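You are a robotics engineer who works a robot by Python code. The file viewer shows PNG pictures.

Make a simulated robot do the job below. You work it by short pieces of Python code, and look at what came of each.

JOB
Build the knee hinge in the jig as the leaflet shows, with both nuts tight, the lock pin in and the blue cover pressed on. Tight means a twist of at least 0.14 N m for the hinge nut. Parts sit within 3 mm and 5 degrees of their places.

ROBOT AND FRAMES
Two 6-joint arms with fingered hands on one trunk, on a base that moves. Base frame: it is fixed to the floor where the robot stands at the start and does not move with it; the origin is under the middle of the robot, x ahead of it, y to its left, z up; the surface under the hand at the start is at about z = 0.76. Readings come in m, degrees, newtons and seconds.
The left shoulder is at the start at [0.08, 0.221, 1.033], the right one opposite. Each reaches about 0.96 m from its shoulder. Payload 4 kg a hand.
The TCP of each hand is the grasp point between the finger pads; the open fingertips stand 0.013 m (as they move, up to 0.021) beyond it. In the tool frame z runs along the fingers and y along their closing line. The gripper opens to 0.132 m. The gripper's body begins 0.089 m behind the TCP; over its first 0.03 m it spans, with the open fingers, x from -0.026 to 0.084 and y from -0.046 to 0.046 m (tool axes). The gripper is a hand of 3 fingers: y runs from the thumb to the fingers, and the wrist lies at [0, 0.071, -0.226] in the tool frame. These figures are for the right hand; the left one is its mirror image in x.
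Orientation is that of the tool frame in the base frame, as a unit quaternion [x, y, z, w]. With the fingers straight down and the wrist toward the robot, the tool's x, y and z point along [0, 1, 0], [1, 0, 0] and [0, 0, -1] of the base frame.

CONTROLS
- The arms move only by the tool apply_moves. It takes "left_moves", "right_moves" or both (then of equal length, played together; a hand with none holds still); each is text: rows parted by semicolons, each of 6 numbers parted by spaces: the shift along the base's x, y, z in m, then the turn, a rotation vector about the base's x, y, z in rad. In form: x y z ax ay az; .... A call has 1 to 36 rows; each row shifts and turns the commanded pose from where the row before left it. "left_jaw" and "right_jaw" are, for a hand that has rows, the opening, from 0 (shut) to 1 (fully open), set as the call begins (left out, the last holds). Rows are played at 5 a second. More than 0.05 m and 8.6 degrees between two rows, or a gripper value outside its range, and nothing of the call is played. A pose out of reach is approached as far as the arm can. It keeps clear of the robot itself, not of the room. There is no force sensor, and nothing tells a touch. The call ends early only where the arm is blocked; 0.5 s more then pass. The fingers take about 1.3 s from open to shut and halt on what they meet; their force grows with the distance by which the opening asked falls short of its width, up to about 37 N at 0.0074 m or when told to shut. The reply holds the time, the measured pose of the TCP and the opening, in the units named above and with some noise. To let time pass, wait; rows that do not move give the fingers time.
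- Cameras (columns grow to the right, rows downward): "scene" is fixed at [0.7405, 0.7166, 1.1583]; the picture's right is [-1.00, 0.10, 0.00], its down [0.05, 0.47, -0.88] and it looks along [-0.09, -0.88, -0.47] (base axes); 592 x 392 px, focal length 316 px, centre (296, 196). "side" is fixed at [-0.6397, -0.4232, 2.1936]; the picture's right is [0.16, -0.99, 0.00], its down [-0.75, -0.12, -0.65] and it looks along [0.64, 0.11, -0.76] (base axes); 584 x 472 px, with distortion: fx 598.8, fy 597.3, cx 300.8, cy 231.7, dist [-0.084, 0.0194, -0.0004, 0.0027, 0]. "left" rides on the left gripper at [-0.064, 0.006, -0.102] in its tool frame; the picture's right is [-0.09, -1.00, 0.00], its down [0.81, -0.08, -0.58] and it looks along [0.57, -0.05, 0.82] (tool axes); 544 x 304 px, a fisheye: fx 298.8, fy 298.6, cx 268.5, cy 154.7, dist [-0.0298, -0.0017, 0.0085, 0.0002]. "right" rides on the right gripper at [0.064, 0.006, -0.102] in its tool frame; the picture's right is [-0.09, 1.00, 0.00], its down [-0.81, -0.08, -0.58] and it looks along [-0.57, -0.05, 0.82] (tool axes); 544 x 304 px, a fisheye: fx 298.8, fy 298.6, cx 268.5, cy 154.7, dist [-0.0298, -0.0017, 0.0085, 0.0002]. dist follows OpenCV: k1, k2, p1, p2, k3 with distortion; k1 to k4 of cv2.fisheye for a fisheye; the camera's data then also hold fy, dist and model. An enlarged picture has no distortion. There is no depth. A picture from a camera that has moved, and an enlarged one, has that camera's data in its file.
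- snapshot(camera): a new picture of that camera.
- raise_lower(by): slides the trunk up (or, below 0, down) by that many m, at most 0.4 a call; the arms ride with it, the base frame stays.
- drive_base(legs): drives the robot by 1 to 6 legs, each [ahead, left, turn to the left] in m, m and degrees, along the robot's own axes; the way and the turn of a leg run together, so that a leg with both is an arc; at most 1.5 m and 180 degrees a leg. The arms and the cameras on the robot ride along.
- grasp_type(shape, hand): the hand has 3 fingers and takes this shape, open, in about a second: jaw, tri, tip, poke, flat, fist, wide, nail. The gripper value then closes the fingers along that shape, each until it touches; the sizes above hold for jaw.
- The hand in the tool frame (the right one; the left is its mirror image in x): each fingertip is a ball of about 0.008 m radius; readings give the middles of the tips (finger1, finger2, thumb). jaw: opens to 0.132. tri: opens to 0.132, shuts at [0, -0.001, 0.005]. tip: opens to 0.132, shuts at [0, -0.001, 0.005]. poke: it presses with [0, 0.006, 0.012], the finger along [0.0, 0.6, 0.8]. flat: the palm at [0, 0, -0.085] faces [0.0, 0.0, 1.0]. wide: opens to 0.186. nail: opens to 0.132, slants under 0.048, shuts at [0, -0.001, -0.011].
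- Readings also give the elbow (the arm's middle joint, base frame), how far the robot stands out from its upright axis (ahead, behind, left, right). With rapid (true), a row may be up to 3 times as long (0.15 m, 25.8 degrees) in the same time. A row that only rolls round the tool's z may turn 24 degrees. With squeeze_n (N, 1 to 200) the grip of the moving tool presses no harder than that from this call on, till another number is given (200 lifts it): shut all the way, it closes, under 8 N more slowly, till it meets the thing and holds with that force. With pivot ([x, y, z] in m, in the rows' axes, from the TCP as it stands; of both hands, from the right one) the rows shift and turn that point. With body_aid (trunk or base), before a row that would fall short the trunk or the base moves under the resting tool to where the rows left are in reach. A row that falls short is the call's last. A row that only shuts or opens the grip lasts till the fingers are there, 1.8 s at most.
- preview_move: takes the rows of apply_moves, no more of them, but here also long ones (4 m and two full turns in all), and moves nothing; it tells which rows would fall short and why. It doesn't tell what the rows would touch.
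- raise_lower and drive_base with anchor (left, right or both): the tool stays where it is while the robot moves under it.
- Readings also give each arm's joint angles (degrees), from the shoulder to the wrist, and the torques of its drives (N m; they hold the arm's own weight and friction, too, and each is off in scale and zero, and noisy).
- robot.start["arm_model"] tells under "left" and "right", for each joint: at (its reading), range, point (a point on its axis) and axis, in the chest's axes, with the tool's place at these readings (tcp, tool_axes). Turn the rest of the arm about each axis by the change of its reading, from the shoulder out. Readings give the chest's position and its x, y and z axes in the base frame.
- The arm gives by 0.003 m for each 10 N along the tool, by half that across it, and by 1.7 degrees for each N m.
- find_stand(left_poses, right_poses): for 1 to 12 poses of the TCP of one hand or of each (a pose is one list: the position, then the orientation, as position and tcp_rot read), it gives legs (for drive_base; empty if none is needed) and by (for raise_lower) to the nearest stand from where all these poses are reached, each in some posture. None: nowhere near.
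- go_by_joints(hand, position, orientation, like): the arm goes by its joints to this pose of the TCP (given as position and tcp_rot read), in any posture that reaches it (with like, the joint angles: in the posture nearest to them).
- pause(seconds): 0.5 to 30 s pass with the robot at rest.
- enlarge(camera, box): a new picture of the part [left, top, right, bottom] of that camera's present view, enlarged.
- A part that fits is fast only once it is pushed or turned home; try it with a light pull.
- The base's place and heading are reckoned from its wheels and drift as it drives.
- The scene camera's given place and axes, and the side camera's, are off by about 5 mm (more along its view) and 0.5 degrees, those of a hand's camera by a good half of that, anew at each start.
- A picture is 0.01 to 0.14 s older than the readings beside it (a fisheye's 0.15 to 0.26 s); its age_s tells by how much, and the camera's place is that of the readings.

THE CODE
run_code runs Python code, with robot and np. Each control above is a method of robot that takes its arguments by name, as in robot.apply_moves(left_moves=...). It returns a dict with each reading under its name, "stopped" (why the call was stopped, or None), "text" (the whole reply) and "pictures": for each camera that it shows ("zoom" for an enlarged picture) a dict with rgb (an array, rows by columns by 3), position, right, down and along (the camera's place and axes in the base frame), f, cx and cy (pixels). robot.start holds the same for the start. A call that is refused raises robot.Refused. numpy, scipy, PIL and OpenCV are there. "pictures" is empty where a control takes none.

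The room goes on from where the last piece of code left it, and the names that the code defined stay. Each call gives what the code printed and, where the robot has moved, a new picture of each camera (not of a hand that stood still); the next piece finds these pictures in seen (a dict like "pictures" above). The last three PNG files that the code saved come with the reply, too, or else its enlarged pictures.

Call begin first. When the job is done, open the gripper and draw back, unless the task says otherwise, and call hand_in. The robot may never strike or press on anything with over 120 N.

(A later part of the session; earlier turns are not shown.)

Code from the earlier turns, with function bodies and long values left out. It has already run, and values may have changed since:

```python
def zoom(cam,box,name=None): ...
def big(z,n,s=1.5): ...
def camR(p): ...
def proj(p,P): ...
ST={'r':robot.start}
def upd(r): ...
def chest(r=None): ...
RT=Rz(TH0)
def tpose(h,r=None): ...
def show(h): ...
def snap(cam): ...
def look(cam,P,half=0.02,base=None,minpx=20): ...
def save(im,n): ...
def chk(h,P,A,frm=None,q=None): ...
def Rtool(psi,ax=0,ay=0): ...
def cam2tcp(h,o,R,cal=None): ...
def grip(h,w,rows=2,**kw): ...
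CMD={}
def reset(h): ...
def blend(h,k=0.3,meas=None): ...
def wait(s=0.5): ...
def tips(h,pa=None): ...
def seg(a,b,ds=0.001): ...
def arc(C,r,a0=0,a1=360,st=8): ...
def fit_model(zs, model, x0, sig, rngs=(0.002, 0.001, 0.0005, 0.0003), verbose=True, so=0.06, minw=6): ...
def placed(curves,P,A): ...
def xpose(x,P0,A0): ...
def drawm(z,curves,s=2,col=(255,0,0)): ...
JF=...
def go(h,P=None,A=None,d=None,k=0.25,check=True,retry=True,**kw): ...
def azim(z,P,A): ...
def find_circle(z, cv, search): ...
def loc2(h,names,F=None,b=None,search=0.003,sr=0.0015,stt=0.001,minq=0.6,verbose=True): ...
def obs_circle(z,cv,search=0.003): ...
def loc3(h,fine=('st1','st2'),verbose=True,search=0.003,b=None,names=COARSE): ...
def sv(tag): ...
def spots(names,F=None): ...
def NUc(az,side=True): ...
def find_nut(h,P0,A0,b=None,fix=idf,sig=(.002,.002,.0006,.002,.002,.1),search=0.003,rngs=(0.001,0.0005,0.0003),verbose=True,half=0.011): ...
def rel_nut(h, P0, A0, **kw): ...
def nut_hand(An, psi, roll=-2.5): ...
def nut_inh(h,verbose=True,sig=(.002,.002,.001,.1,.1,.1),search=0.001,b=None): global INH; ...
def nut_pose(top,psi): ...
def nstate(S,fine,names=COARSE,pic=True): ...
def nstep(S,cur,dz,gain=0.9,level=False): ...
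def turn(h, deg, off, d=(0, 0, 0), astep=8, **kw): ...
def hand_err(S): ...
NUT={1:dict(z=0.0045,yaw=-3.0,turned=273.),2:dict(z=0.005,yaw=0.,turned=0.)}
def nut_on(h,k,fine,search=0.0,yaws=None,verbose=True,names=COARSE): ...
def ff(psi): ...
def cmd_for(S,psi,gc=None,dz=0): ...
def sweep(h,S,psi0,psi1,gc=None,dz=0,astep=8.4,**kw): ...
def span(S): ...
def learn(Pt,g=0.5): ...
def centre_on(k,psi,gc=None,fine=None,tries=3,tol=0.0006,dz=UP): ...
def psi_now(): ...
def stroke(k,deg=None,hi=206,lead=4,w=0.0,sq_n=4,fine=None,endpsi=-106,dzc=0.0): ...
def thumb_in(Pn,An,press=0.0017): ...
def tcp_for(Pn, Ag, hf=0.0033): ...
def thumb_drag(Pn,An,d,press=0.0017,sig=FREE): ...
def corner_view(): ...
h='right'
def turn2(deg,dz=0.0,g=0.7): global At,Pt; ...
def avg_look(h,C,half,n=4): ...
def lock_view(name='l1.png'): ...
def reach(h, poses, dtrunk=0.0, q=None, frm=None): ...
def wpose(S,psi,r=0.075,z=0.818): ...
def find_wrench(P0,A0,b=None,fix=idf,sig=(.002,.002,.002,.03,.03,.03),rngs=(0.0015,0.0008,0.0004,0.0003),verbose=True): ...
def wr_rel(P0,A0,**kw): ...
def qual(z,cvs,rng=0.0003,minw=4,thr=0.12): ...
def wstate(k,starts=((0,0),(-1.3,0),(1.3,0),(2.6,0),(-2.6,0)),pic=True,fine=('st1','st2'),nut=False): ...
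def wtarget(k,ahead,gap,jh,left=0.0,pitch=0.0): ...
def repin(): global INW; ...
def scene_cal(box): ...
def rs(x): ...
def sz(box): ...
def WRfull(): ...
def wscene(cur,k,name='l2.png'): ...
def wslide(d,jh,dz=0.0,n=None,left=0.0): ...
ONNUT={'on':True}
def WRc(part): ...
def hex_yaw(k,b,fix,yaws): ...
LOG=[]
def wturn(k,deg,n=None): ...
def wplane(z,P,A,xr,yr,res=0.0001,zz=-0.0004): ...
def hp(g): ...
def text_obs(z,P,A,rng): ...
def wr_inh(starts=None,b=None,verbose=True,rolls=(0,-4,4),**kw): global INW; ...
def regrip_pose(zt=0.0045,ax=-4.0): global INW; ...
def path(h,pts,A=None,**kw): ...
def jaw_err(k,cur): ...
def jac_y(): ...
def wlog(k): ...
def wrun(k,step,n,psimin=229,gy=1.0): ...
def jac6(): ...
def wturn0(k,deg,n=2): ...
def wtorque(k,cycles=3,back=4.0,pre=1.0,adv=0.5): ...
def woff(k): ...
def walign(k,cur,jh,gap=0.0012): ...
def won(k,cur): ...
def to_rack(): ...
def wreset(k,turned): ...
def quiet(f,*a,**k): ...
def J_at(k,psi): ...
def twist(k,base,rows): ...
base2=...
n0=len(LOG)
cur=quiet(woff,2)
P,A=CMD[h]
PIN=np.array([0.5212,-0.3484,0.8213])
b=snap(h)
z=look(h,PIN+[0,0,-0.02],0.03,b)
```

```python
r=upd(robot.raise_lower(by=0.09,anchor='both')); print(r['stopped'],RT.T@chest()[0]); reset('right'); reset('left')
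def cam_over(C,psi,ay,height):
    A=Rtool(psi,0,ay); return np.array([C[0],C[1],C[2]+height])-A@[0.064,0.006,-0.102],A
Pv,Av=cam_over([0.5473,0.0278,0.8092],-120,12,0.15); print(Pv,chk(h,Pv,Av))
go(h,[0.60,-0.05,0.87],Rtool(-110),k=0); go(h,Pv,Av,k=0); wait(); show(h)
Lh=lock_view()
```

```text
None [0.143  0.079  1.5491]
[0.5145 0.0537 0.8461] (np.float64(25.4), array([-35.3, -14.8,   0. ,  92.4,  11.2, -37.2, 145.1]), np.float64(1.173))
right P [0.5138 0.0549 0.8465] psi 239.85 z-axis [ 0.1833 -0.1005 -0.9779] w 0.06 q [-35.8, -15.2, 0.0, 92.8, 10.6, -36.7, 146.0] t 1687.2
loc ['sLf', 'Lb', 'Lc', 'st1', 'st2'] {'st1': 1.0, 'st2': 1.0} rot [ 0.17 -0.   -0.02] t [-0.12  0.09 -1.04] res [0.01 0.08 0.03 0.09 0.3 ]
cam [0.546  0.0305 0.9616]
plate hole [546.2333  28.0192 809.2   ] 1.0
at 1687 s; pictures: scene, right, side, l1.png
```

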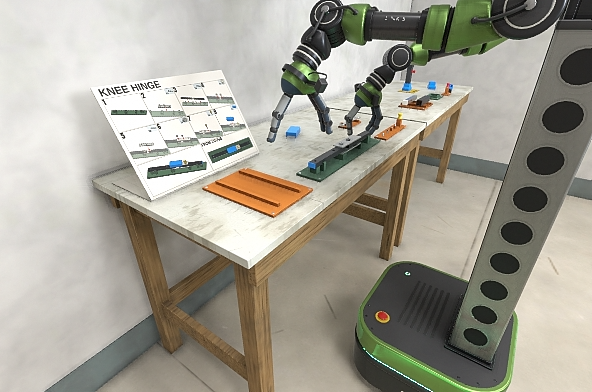

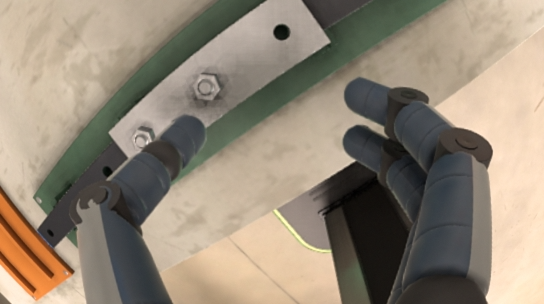

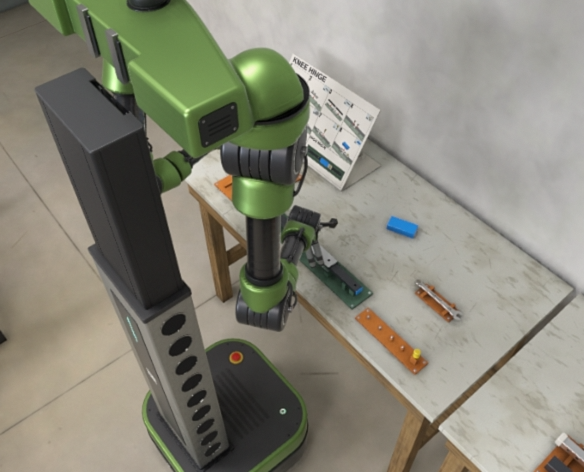

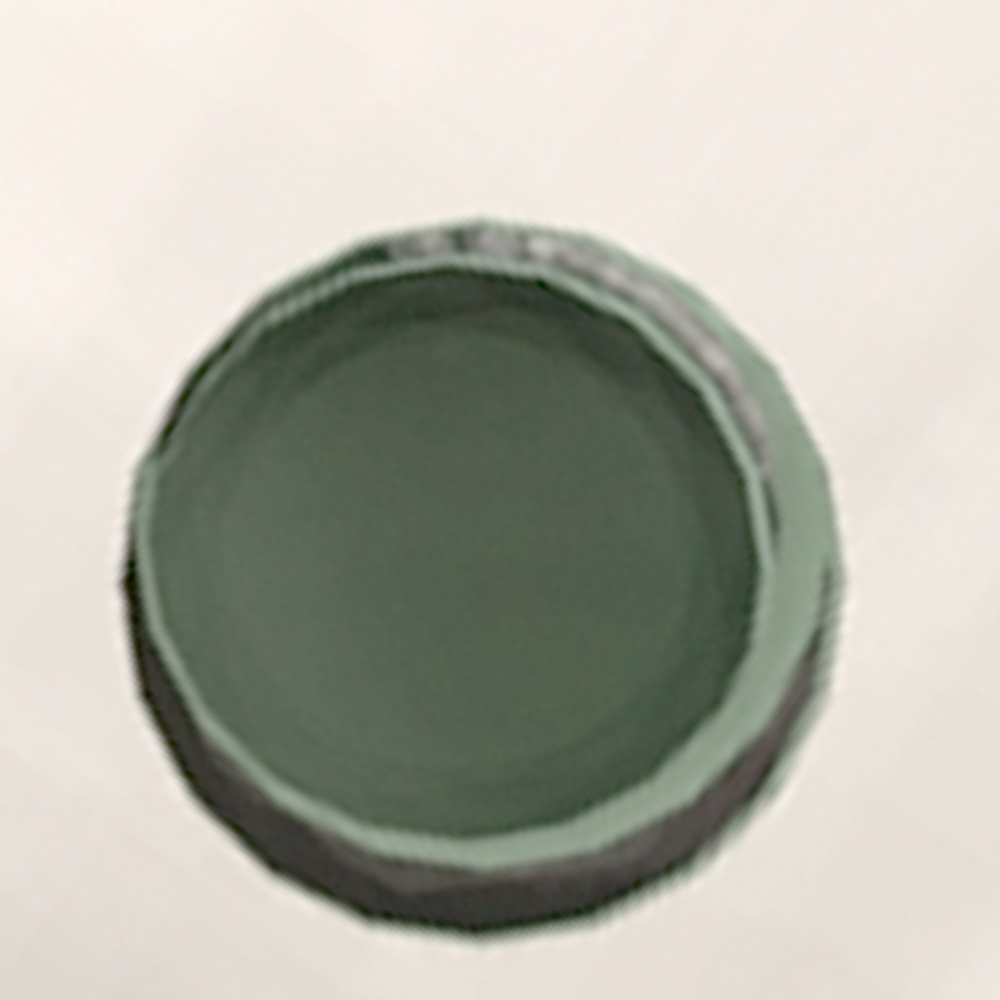

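```python
JF['lock']=(np.array([0.54624,0.0280,0.8092]),0.00435,1); JF['Rb']=(np.array([0.54697,0.0279,0.8023]),0.00435,1); JF['hole']=(np.array([0.54641,0.0279,0.7863]),0.00435,1)
b,fix=loc3(h,fine=('st1','st2'),names=('sLf','Lb','Lc','sLn','sRf','Rc')); 
for n in ('st1','st2'):
    z=fix(look(h,JF[n][0],0.008,b)); d,q=obs_circle(z,arc(JF[n][0],0.003),0.001); print(n,(JF[n][0]+d)*1e3,q)
Ap=Rtool(-135,-2.5); T=PIN+[0,0,0.03]
go(h,[0.55,-0.05,0.875],Rtool(-130),k=0); print(chk(h,T,Ap)); go(h,[0.53,-0.33,0.875],Ap,k=0,jaw=0.045/0.132); go(h,T,Ap,k=0); wait(); show(h)
def PINc(az,shaft=False):
    # knob's rims, origin on the top face; az: heading of the camera from the pin
    out=[arc((0,0,0),0.007,st=6),arc((0,0,-0.002),0.009,az+75,az+285,6),arc((0,0,-0.002),0.009,az-70,az+70,6),arc((0,0,-0.006),0.009,az-70,az+70,6),arc((0,0,-0.023),0.009,az-70,az+70,6)]
    return out
b=snap(h); z=look(h,PIN+[0,0,-0.012],0.017,b); az=azim(z,PIN,np.eye(3)); save(drawm(z,placed(PINc(az),PIN,np.eye(3))),'l1.png')
```

```text
loc ['sLf', 'Lb', 'Lc', 'st1', 'st2'] {'st1': 1.0, 'st2': 1.0} rot [ 0.17 -0.01 -0.02] t [-0.13  0.09 -1.04] res [0.01 0.08 0.03 0.09 0.3 ]
st1 [545.3165 124.9245 816.7841] 1.0
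st2 [545.8489  74.8918 816.8945] 1.0
(np.float64(32.9), array([ 44.9,  -1.6,   0. ,  81.9,  37.9, -82.1,  84.7]), np.float64(1.173))
right P [ 0.5211 -0.3496  0.8502] psi 224.64 z-axis [-0.0233 -0.0331 -0.9992] w 0.0458 q [45.4, -2.1, 0.0, 82.7, 38.2, -82.0, 84.3] t 1692.6
at 1693 s; pictures: scene, right, side, l1.png
```

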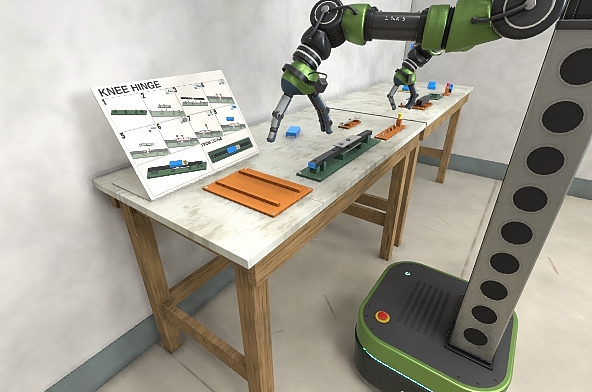

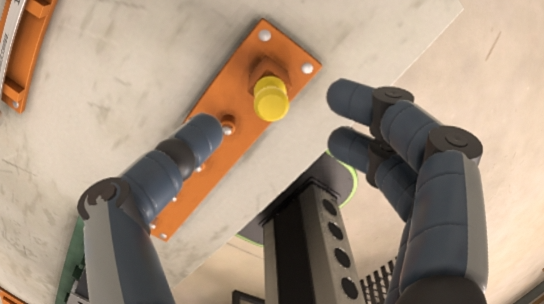

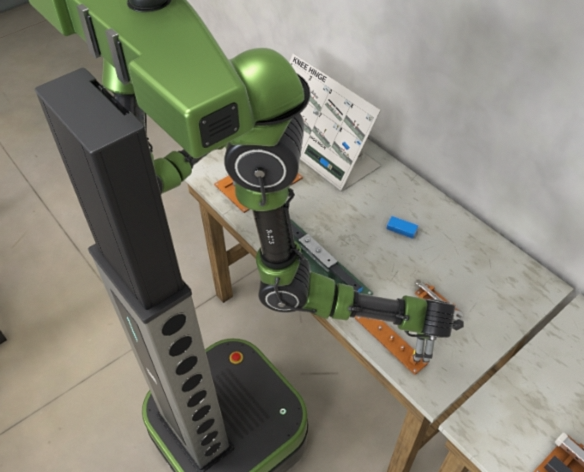

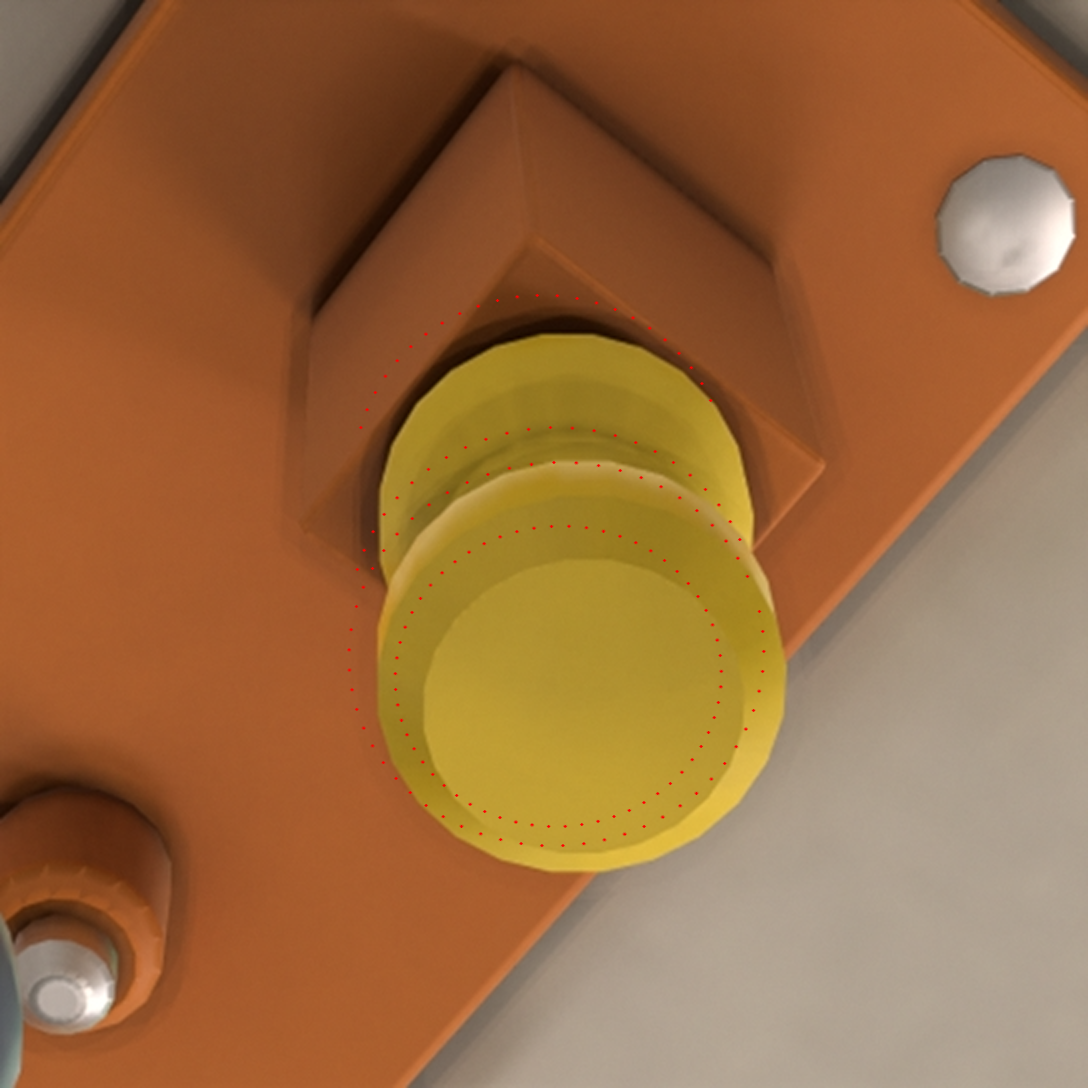

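```python
show(h); b=snap(h); print(b['position'])
z=avg_look(h,PIN-[0,0,0.012],0.022); z['rgb']=z['rgb'].astype(np.uint8)
dd=b['position']-PIN; az=np.degrees(np.arctan2(dd[1],dd[0])); print(az)
cv=[(p+PIN,t) for p,t in PINc(az)]
save(drawm(z,cv,1),'a.png'); big(b,'b.png',2)
```

```text
right P [ 0.5211 -0.3496  0.8502] psi 224.64 z-axis [-0.0233 -0.0331 -0.9992] w 0.0458 q [45.4, -2.1, 0.0, 82.7, 38.2, -82.0, 84.3] t 1692.6
[ 0.5652 -0.3934  0.9566]
-45.67632332226808
at 1693 s; pictures: a.png, b.png
```

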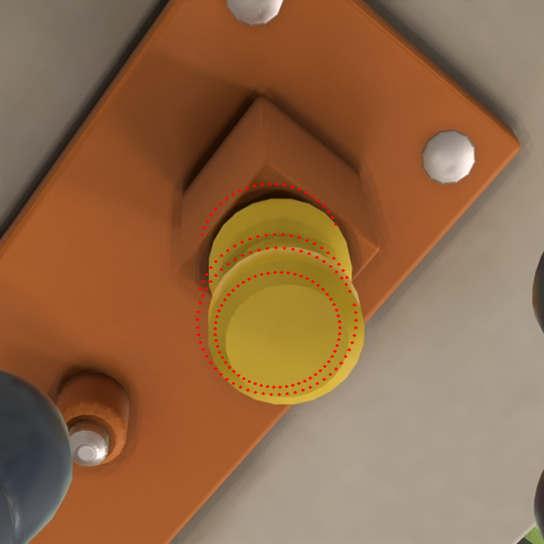

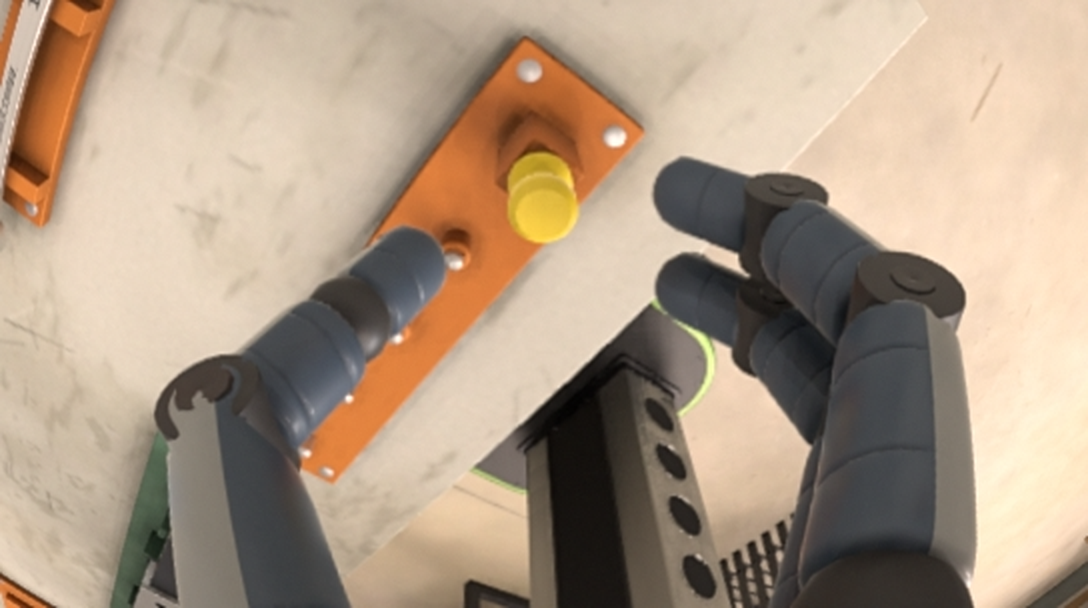

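```python
def PINc(az,r=0.009,rt=0.007,zs=(-0.002,-0.006,-0.023)):
    return [arc((0,0,0),rt,st=6),arc((0,0,zs[0]),r,az+95,az+265,6),arc((0,0,zs[1]),r,az-60,az+60,6),arc((0,0,zs[2]),r,az-70,az+70,6)]
mod=lambda x,z:[(p+PIN+x[:3],t) for p,t in PINc(az,0.009+x[3],0.007+x[4],(-0.002+x[5],-0.006+x[6],-0.023+x[7]))]
d0=Ap@np.array([-0.0014,0.0011,0])
x,sd=fit_model([z],mod,np.r_[d0[:2],0,0,0,0,0,0],[0.002,0.002,0.0005,0.0005,0.0005,0.0005,0.001,0.001],(0.001,0.0006,0.0004,0.0003),minw=3); print(x*1e3,sd*1e3)
save(drawm(z,mod(x,z),2),'a.png')
s0=snap('scene'); c=proj(s0,PIN-[0,0,0.015])[0]; print(c)
zs_=sz([c[0]-13,c[1]-13,c[0]+13,c[1]+13]); 
dd=zs_['position']-PIN; az2=np.degrees(np.arctan2(dd[1],dd[0]))
save(drawm(zs_,[(p+PIN+x[:3],t) for p,t in PINc(az2)],2),'b.png')
```

```text
edges 131 median err mm 0.012 inl 1.00
[-1.7335  0.4087 -0.0434 -0.0978 -0.0652  0.0439 -0.1311  0.9301] [0.1691 0.1682 0.4931 0.076  0.0358 0.1983 0.2577 0.3058]
[397.8777 118.9216]
at 1693 s; pictures: a.png, b.png
```

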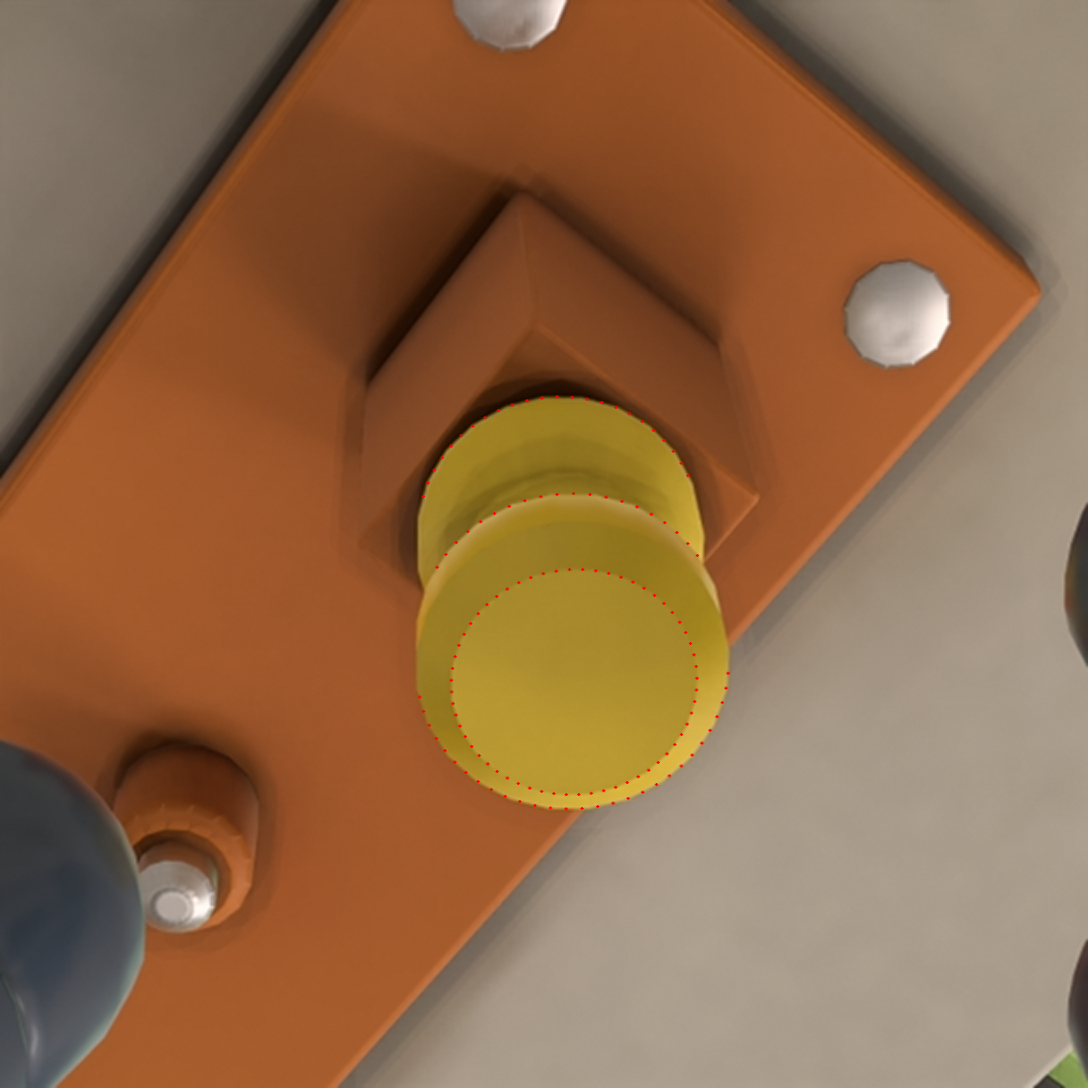

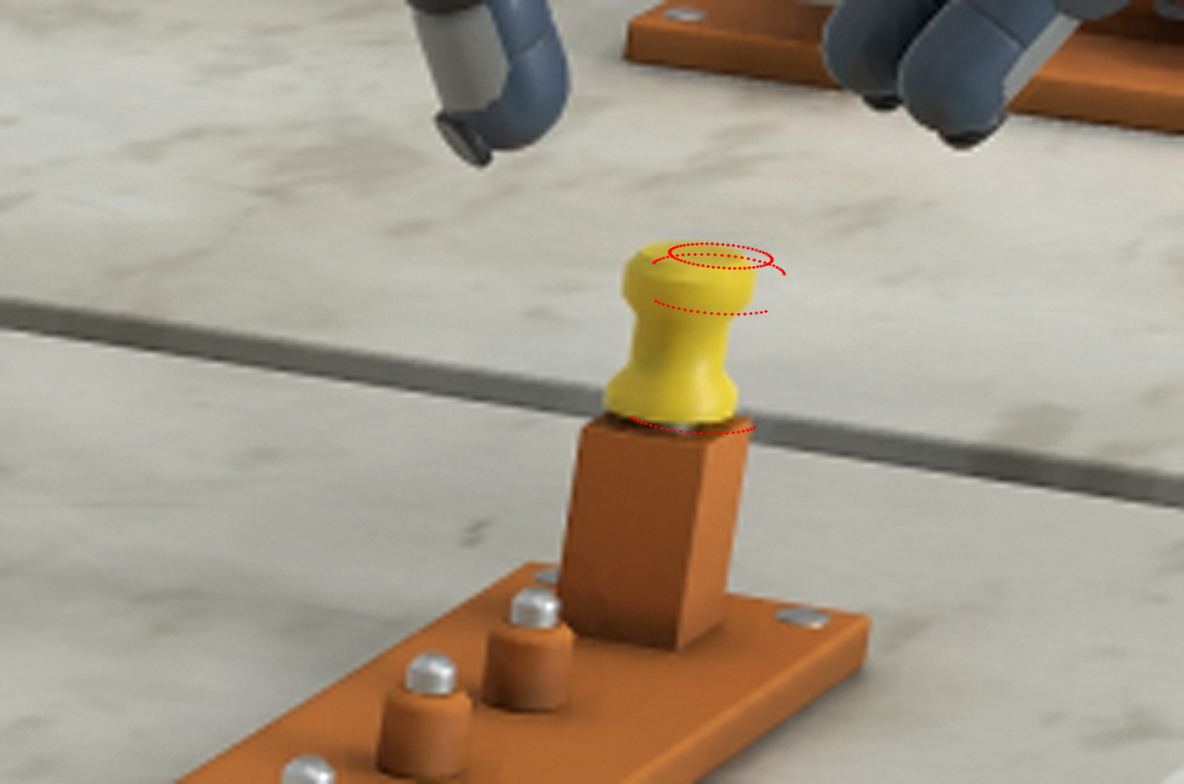

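```python
PINm=PIN+x[:3]+np.array([0,0,-0.0003]); KN=dict(r=0.009+x[3],rt=0.007+x[4],zs=(-0.002+x[5],-0.006+x[6],-0.023+x[7]))
Pm,Am=tpose(h); print('cmd-meas',(CMD[h][0]-Pm)*1e3)
Pg=PINm-[0,0,0.0125]-Ap@[0,0.0027,0.0045]
print(Pg, chk(h,Pg,Ap) if False else '')
go(h,Pg+[0,0,0.025],Ap,jaw=0.024/0.132)
path(h,[(Pg,4)]); wait(0.5); show(h)
def pinfit(P0,A0=np.eye(3),free_tilt=False,name='a.png',half=0.02,rngs=(0.0015,0.001,0.0006,0.0004,0.0003),sp=0.002,sz_=0.001):
    z=avg_look(h,P0-A0[:,2]*0.012,half,n=3); z['rgb']=z['rgb'].astype(np.uint8); az=azim(z,P0,A0)
    mod=lambda x,z:placed(PINc(az,**KN),*xpose(x,P0,A0))
    st=0.1 if free_tilt else 0.002
    x,sd=fit_model([z],mod,np.zeros(6),[sp,sp,sz_,st,st,1e-4],rngs,minw=3)
    print('fit',(x[:3]*1e3).round(2),np.degrees(x[3:]).round(2),'sd',(sd[:3]*1e3).round(2),np.degrees(sd[3:5]).round(2))
    save(drawm(z,mod(x,z),2),name); P,A=xpose(x,P0,A0); Pt,At=cam2tcp(h,z['position'],camR(z))
    print('in tool: top',(At.T@(P-Pt)*1e3).round(2),'waist',(At.T@(P-A[:,2]*0.0125-Pt)*1e3).round(2),'axis',(At.T@A[:,2]).round(3))
    return P,A,z
P,A,z=pinfit(PINm); print(P)
print(tips(h))
zs_=sz([c[0]-13,c[1]-13,c[0]+13,c[1]+13]); big(zs_,'b.png',1.5)
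```

```text
cmd-meas [0.1281 1.1995 1.1   ]
[ 0.5215 -0.3459  0.8128] 
right P [ 0.5219 -0.3464  0.8137] psi 224.80 z-axis [-0.0232 -0.0332 -0.9992] w 0.0229 q [44.9, -0.4, 0.0, 74.2, 39.0, -76.4, 80.4] t 1695.1
edges 133 median err mm 0.016 inl 1.00
fit [ 0.99 -0.5  -0.38] [-0.01 -0.01 -0.  ] sd [0.09 0.08 0.19] [0.1 0.1]
in tool: top [-0.07  2.13 -7.52] waist [-0.15  1.62  4.97] axis [ 0.007  0.041 -0.999]
[ 0.5205 -0.3485  0.8206]
[[ 0.5172 -0.3687  0.8095]
 [ 0.4995 -0.352   0.8094]
 [ 0.5366 -0.3318  0.8093]]
at 1695 s; pictures: scene, right, side, a.png, b.png
```

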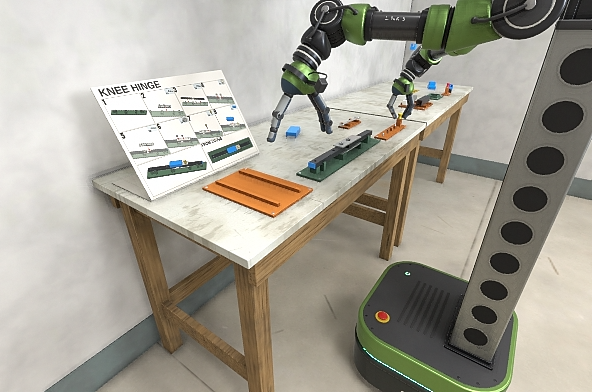

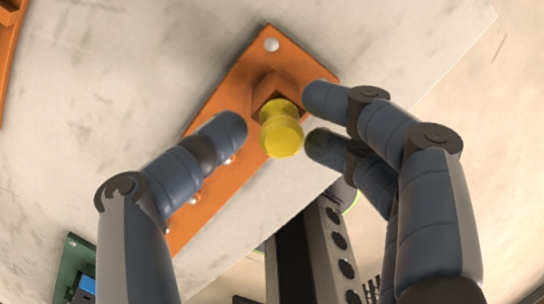

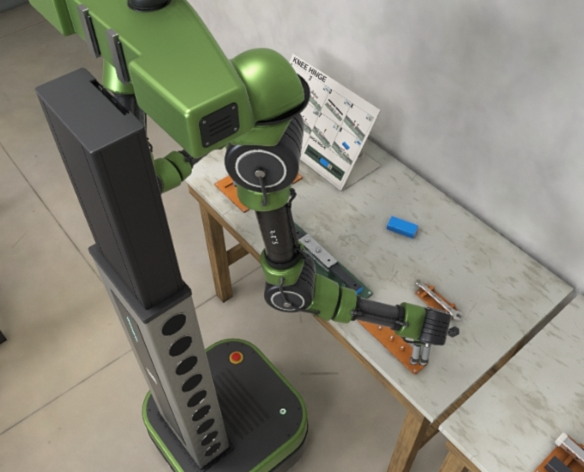

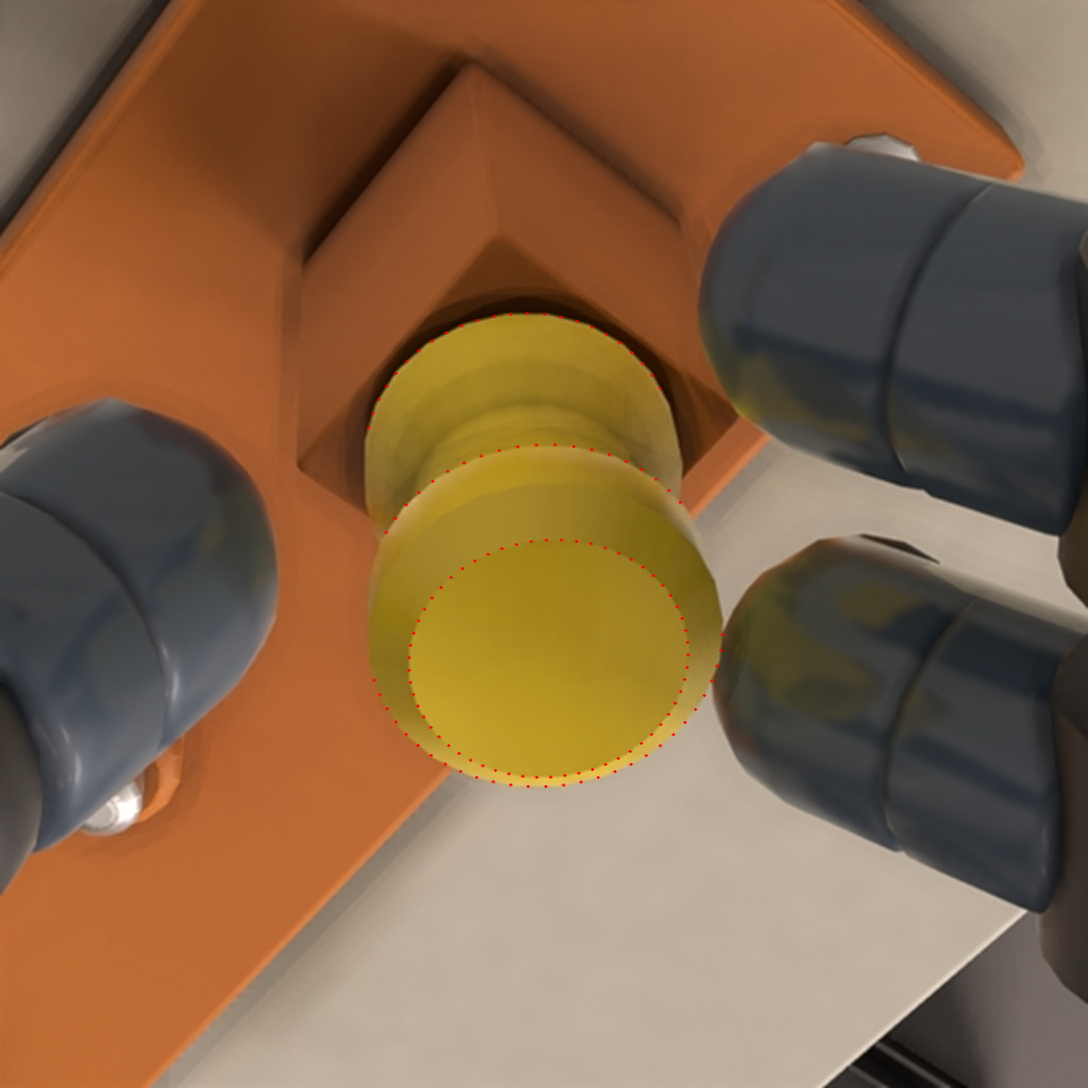

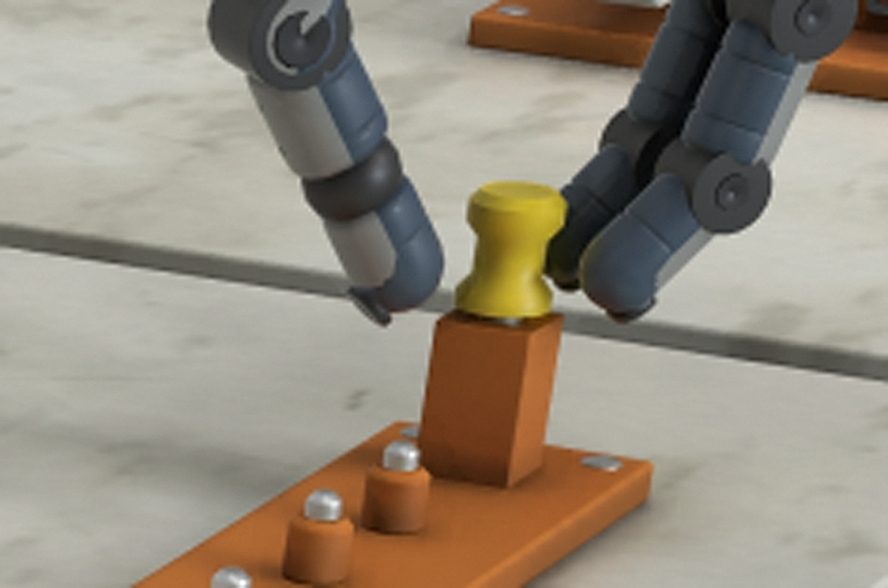

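```python
def ballc(z,C,r):
    d=C-z['position']; d/=np.linalg.norm(d); e1=np.cross(d,[0,0,1]); e1/=np.linalg.norm(e1); e2=np.cross(d,e1); th=np.radians(np.arange(0,360,8))
    return C+r*(np.outer(np.cos(th),e1)+np.outer(np.sin(th),e2)),-np.outer(np.sin(th),e1)+np.outer(np.cos(th),e2)
zz=[sz([c[0]-9,c[1]-11,c[0]+9,c[1]+5]) for i in range(4)]; zs_=dict(zz[0]); zs_['rgb']=np.mean([q['rgb'] for q in zz],0).astype(np.uint8)
T_=tips(h); sh=-zs_['right']*0.0036
prof=[(0.007,0),(0.009,-0.002),(0.009,-0.006),(0.0065,-0.009),(0.0065,-0.016),(0.009,-0.02),(0.009,-0.022)]
dd=zs_['position']-P; e1=np.cross(dd,[0,0,1]); e1/=np.linalg.norm(e1)
cv=[ballc(zs_,t+sh,0.0075) for t in T_]+[seg(P+sh+s*e1*a[0]+[0,0,a[1]],P+sh+s*e1*b_[0]+[0,0,b_[1]],0.0005) for s in(1,-1) for a,b_ in zip(prof[:-1],prof[1:])]
save(drawm(zs_,cv,2),'a.png')
```

```text
at 1695 s; pictures: a.png
```

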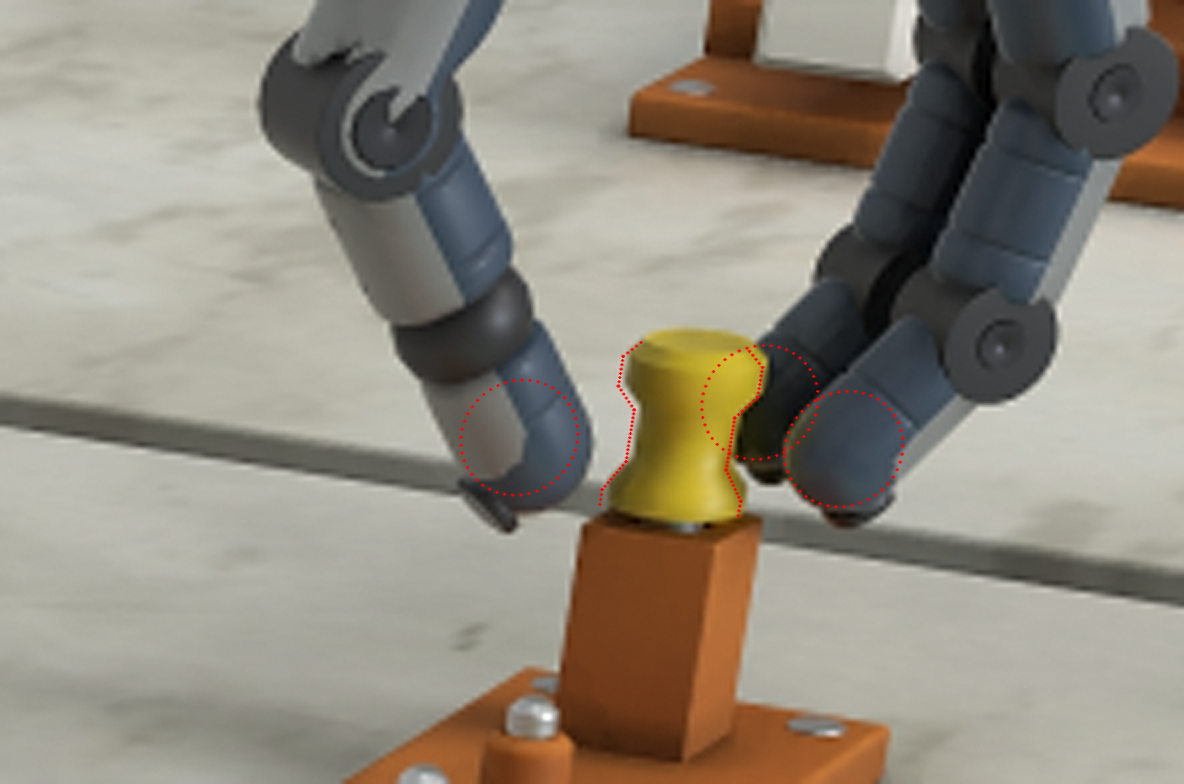

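```python
go(h,CMD[h][0]+Ap@[-0.00015,-0.0011,0]+[0,0,0.0004],Ap); 
r=grip(h,0.0,rows=3,squeeze_n=5); wait(1.0); show(h); print(np.array(ST['r'][h+'_fingertips'])*1e3)
P,A,z=pinfit(P,free_tilt=True,sz_=0.0005)
zz=[sz([c[0]-9,c[1]-11,c[0]+9,c[1]+5]) for i in range(3)]; zs_=dict(zz[0]); zs_['rgb']=np.mean([q['rgb'] for q in zz],0).astype(np.uint8); big(zs_,'b.png',1.5)
```

```text
right P [ 0.5225 -0.3444  0.814 ] psi 224.64 z-axis [-0.0233 -0.0351 -0.9991] w 0.0026 q [44.7, -0.5, 0.0, 74.4, 39.0, -76.3, 80.6] t 1698.0
[[ 12.4   9.5   4.5]
 [-11.5   9.9   4.5]
 [  0.1 -10.1   4.3]]
edges 119 median err mm 0.020 inl 0.93
fit [-0.74 -0.71  0.55] [ 0.49 -0.84 -0.  ] sd [0.11 0.1  0.22] [0.42 0.24]
in tool: top [-0.1   3.45 -7.01] waist [-0.13  2.73  5.47] axis [ 0.003  0.057 -0.998]
at 1698 s; pictures: scene, right, side, a.png, b.png
```

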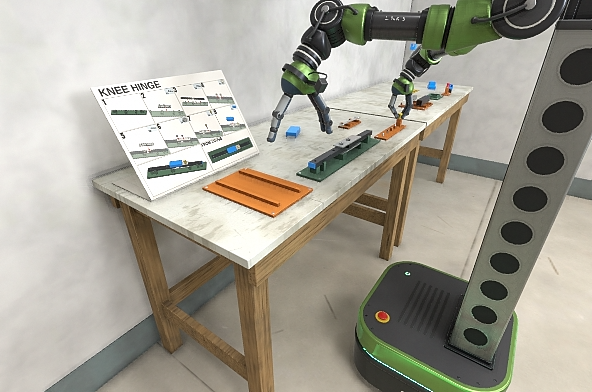

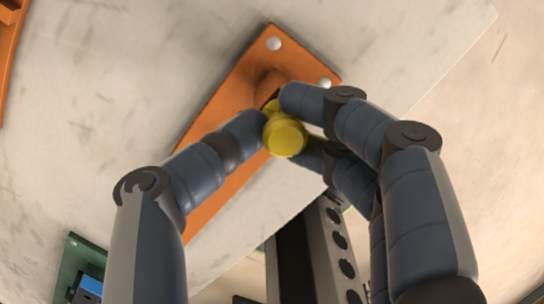

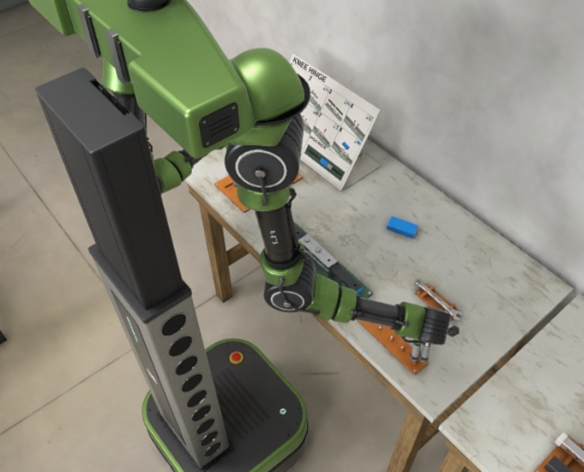

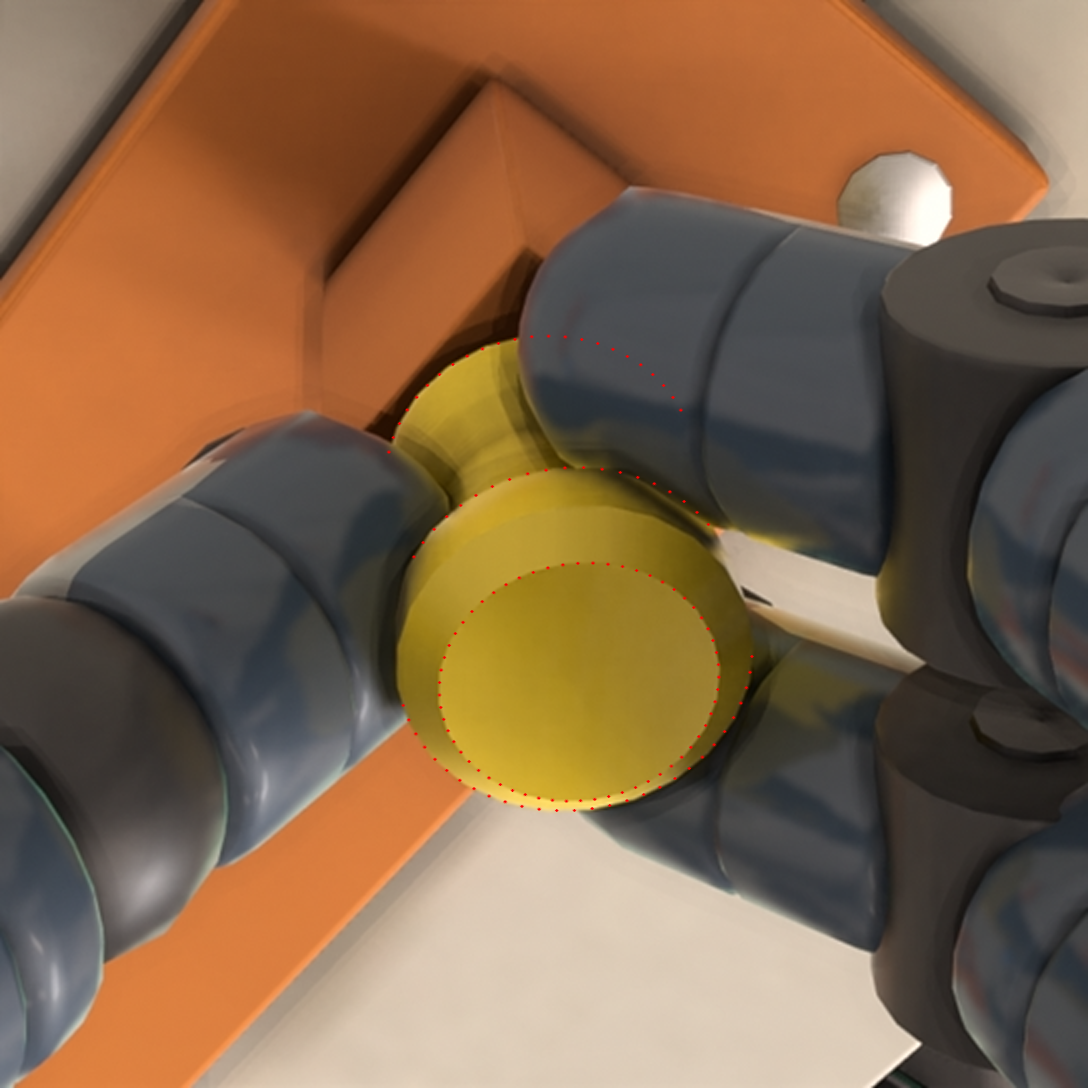

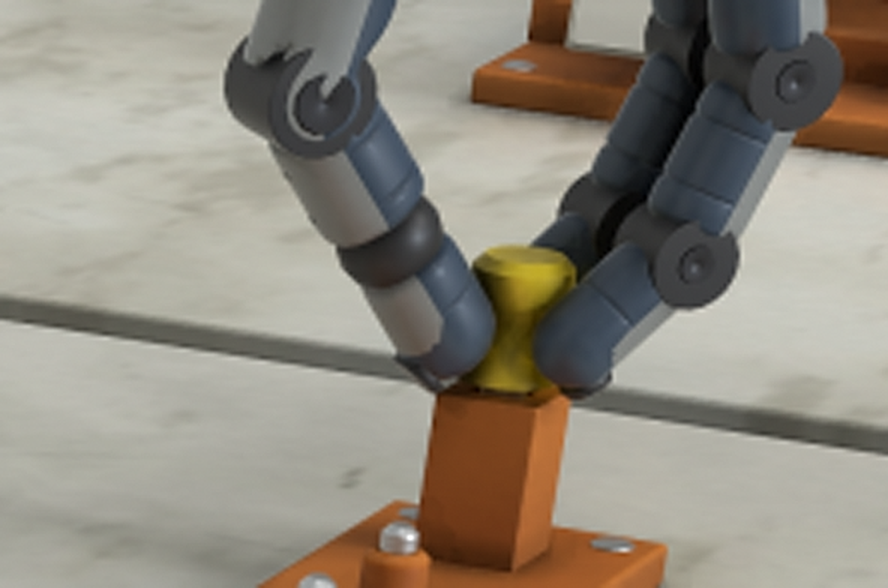

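```python
P0_=CMD[h][0].copy()
path(h,[(P0_+[0,0,0.012],6)]); wait(0.5); show(h); print(np.array(ST['r'][h+'_fingertips'])*1e3)
P,A,z=pinfit(P+[0,0,0.012],A,free_tilt=True,sz_=0.0005)
def szavg(box,n=3):
    zz=[sz(box) for i in range(n)]; z=dict(zz[0]); z['rgb']=np.mean([q['rgb'] for q in zz],0).astype(np.uint8); return z
big(szavg([c[0]-10,c[1]-13,c[0]+10,c[1]+5]),'b.png',1.5)
```

```text
right P [ 0.523  -0.3449  0.8271] psi 224.64 z-axis [-0.0233 -0.0351 -0.9991] w 0.0033 q [44.7, -1.3, 0.0, 77.5, 38.7, -78.1, 82.1] t 1700.2
[[ 12.4   9.5   4.5]
 [-11.5   9.9   4.5]
 [  0.1 -10.1   4.3]]
edges 116 median err mm 0.026 inl 0.93
fit [-0.85  1.07  0.8 ] [-0.71 -0.42 -0.  ] sd [0.12 0.1  0.24] [0.43 0.25]
in tool: top [-0.31  3.54 -7.08] waist [-0.17  2.87  5.4 ] axis [-0.011  0.054 -0.998]
at 1700 s; pictures: scene, right, side, a.png, b.png
```

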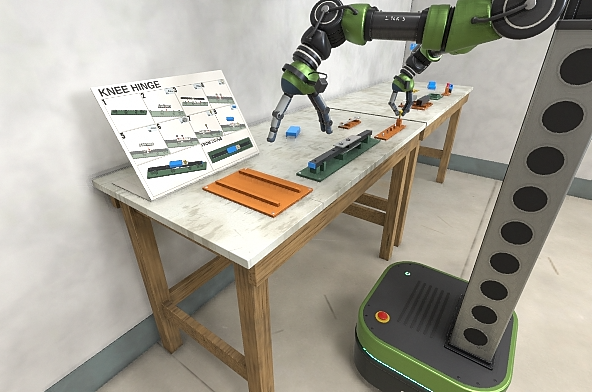

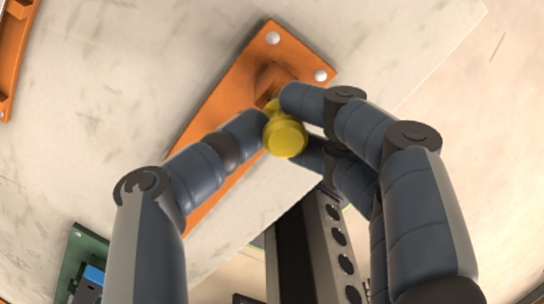

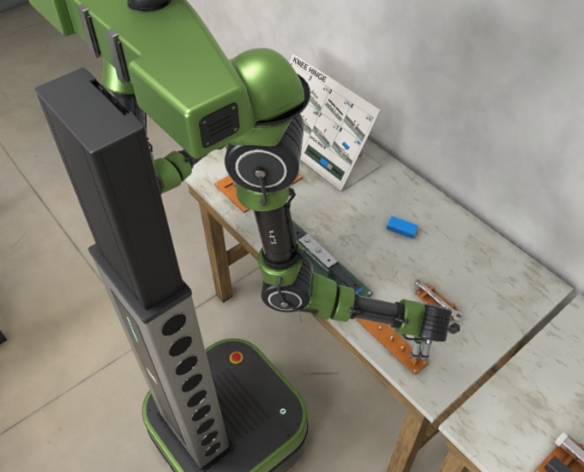

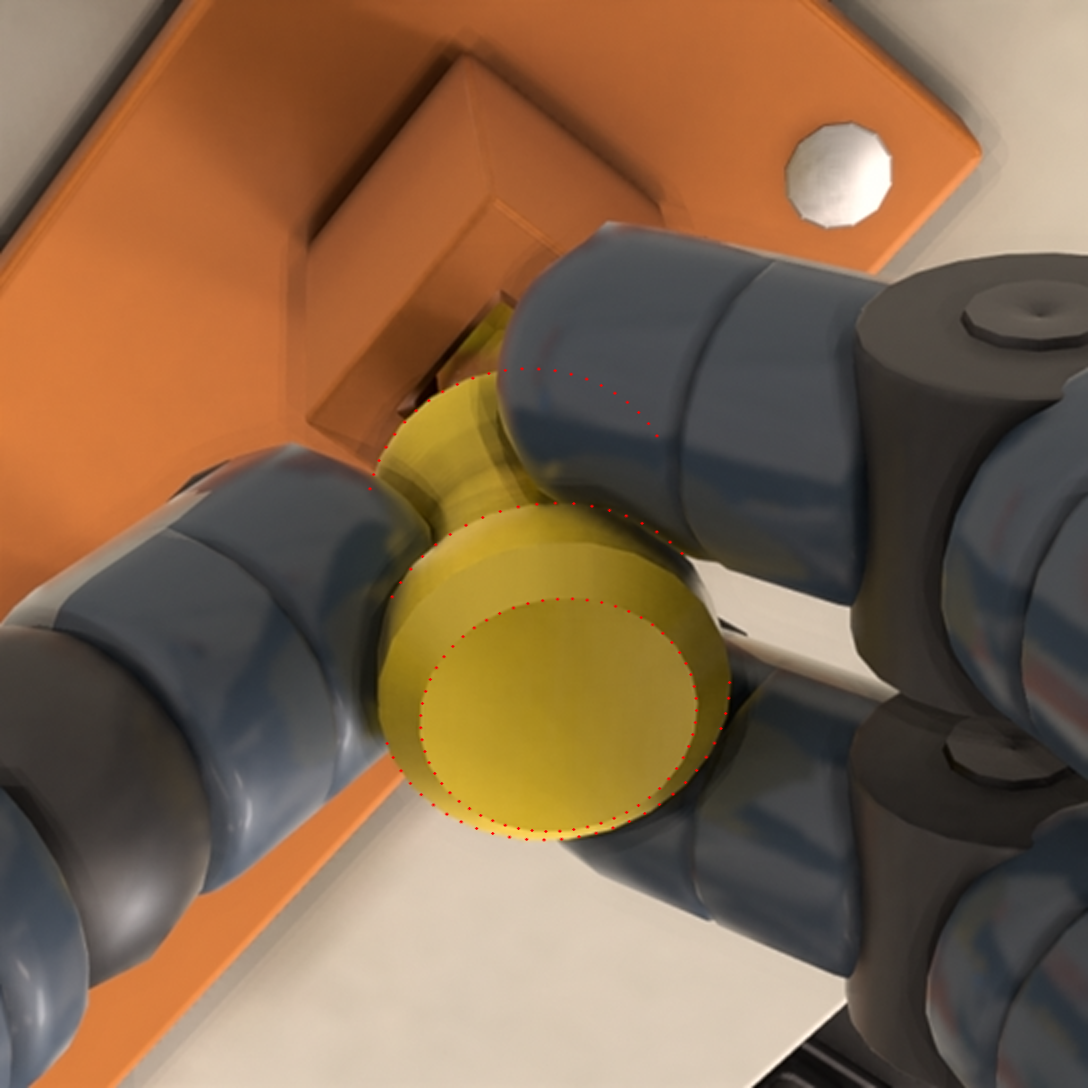

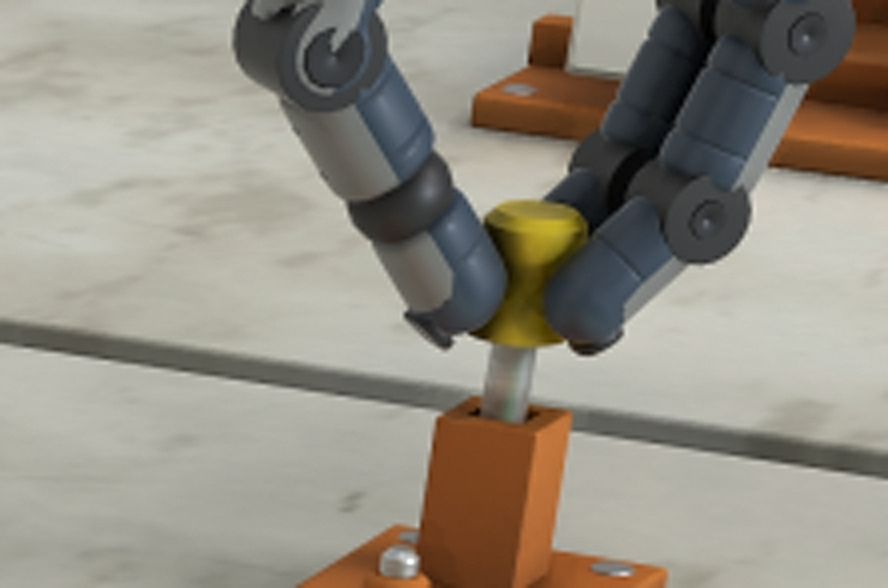

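```python
path(h,[(P0_+[0,0,0.042],10)]); wait(0.5); show(h); print(np.array(ST['r'][h+'_fingertips'])*1e3)
P,A,z=pinfit(P+[0,0,0.030],A,free_tilt=True,sz_=0.0005,half=0.025)
zs_=szavg([c[0]-9,c[1]-18,c[0]+11,c[1]+2]); big(zs_,'b.png',2)
```

```text
right P [ 0.5224 -0.3443  0.8564] psi 224.64 z-axis [-0.0233 -0.0351 -0.9991] w 0.0032 q [44.7, -2.7, 0.0, 84.1, 38.1, -82.2, 85.4] t 1703.1
[[ 12.4   9.5   4.5]
 [-11.5   9.9   4.5]
 [  0.1 -10.1   4.3]]
edges 114 median err mm 0.051 inl 0.66
fit [ 0.69 -0.11 -0.68] [-0.55  0.86 -0.  ] sd [0.14 0.13 0.31] [0.4  0.27]
in tool: top [ 0.63  3.79 -8.47] waist [0.73 3.33 4.02] axis [-0.008  0.036 -0.999]
at 1703 s; pictures: scene, right, side, a.png, b.png
```

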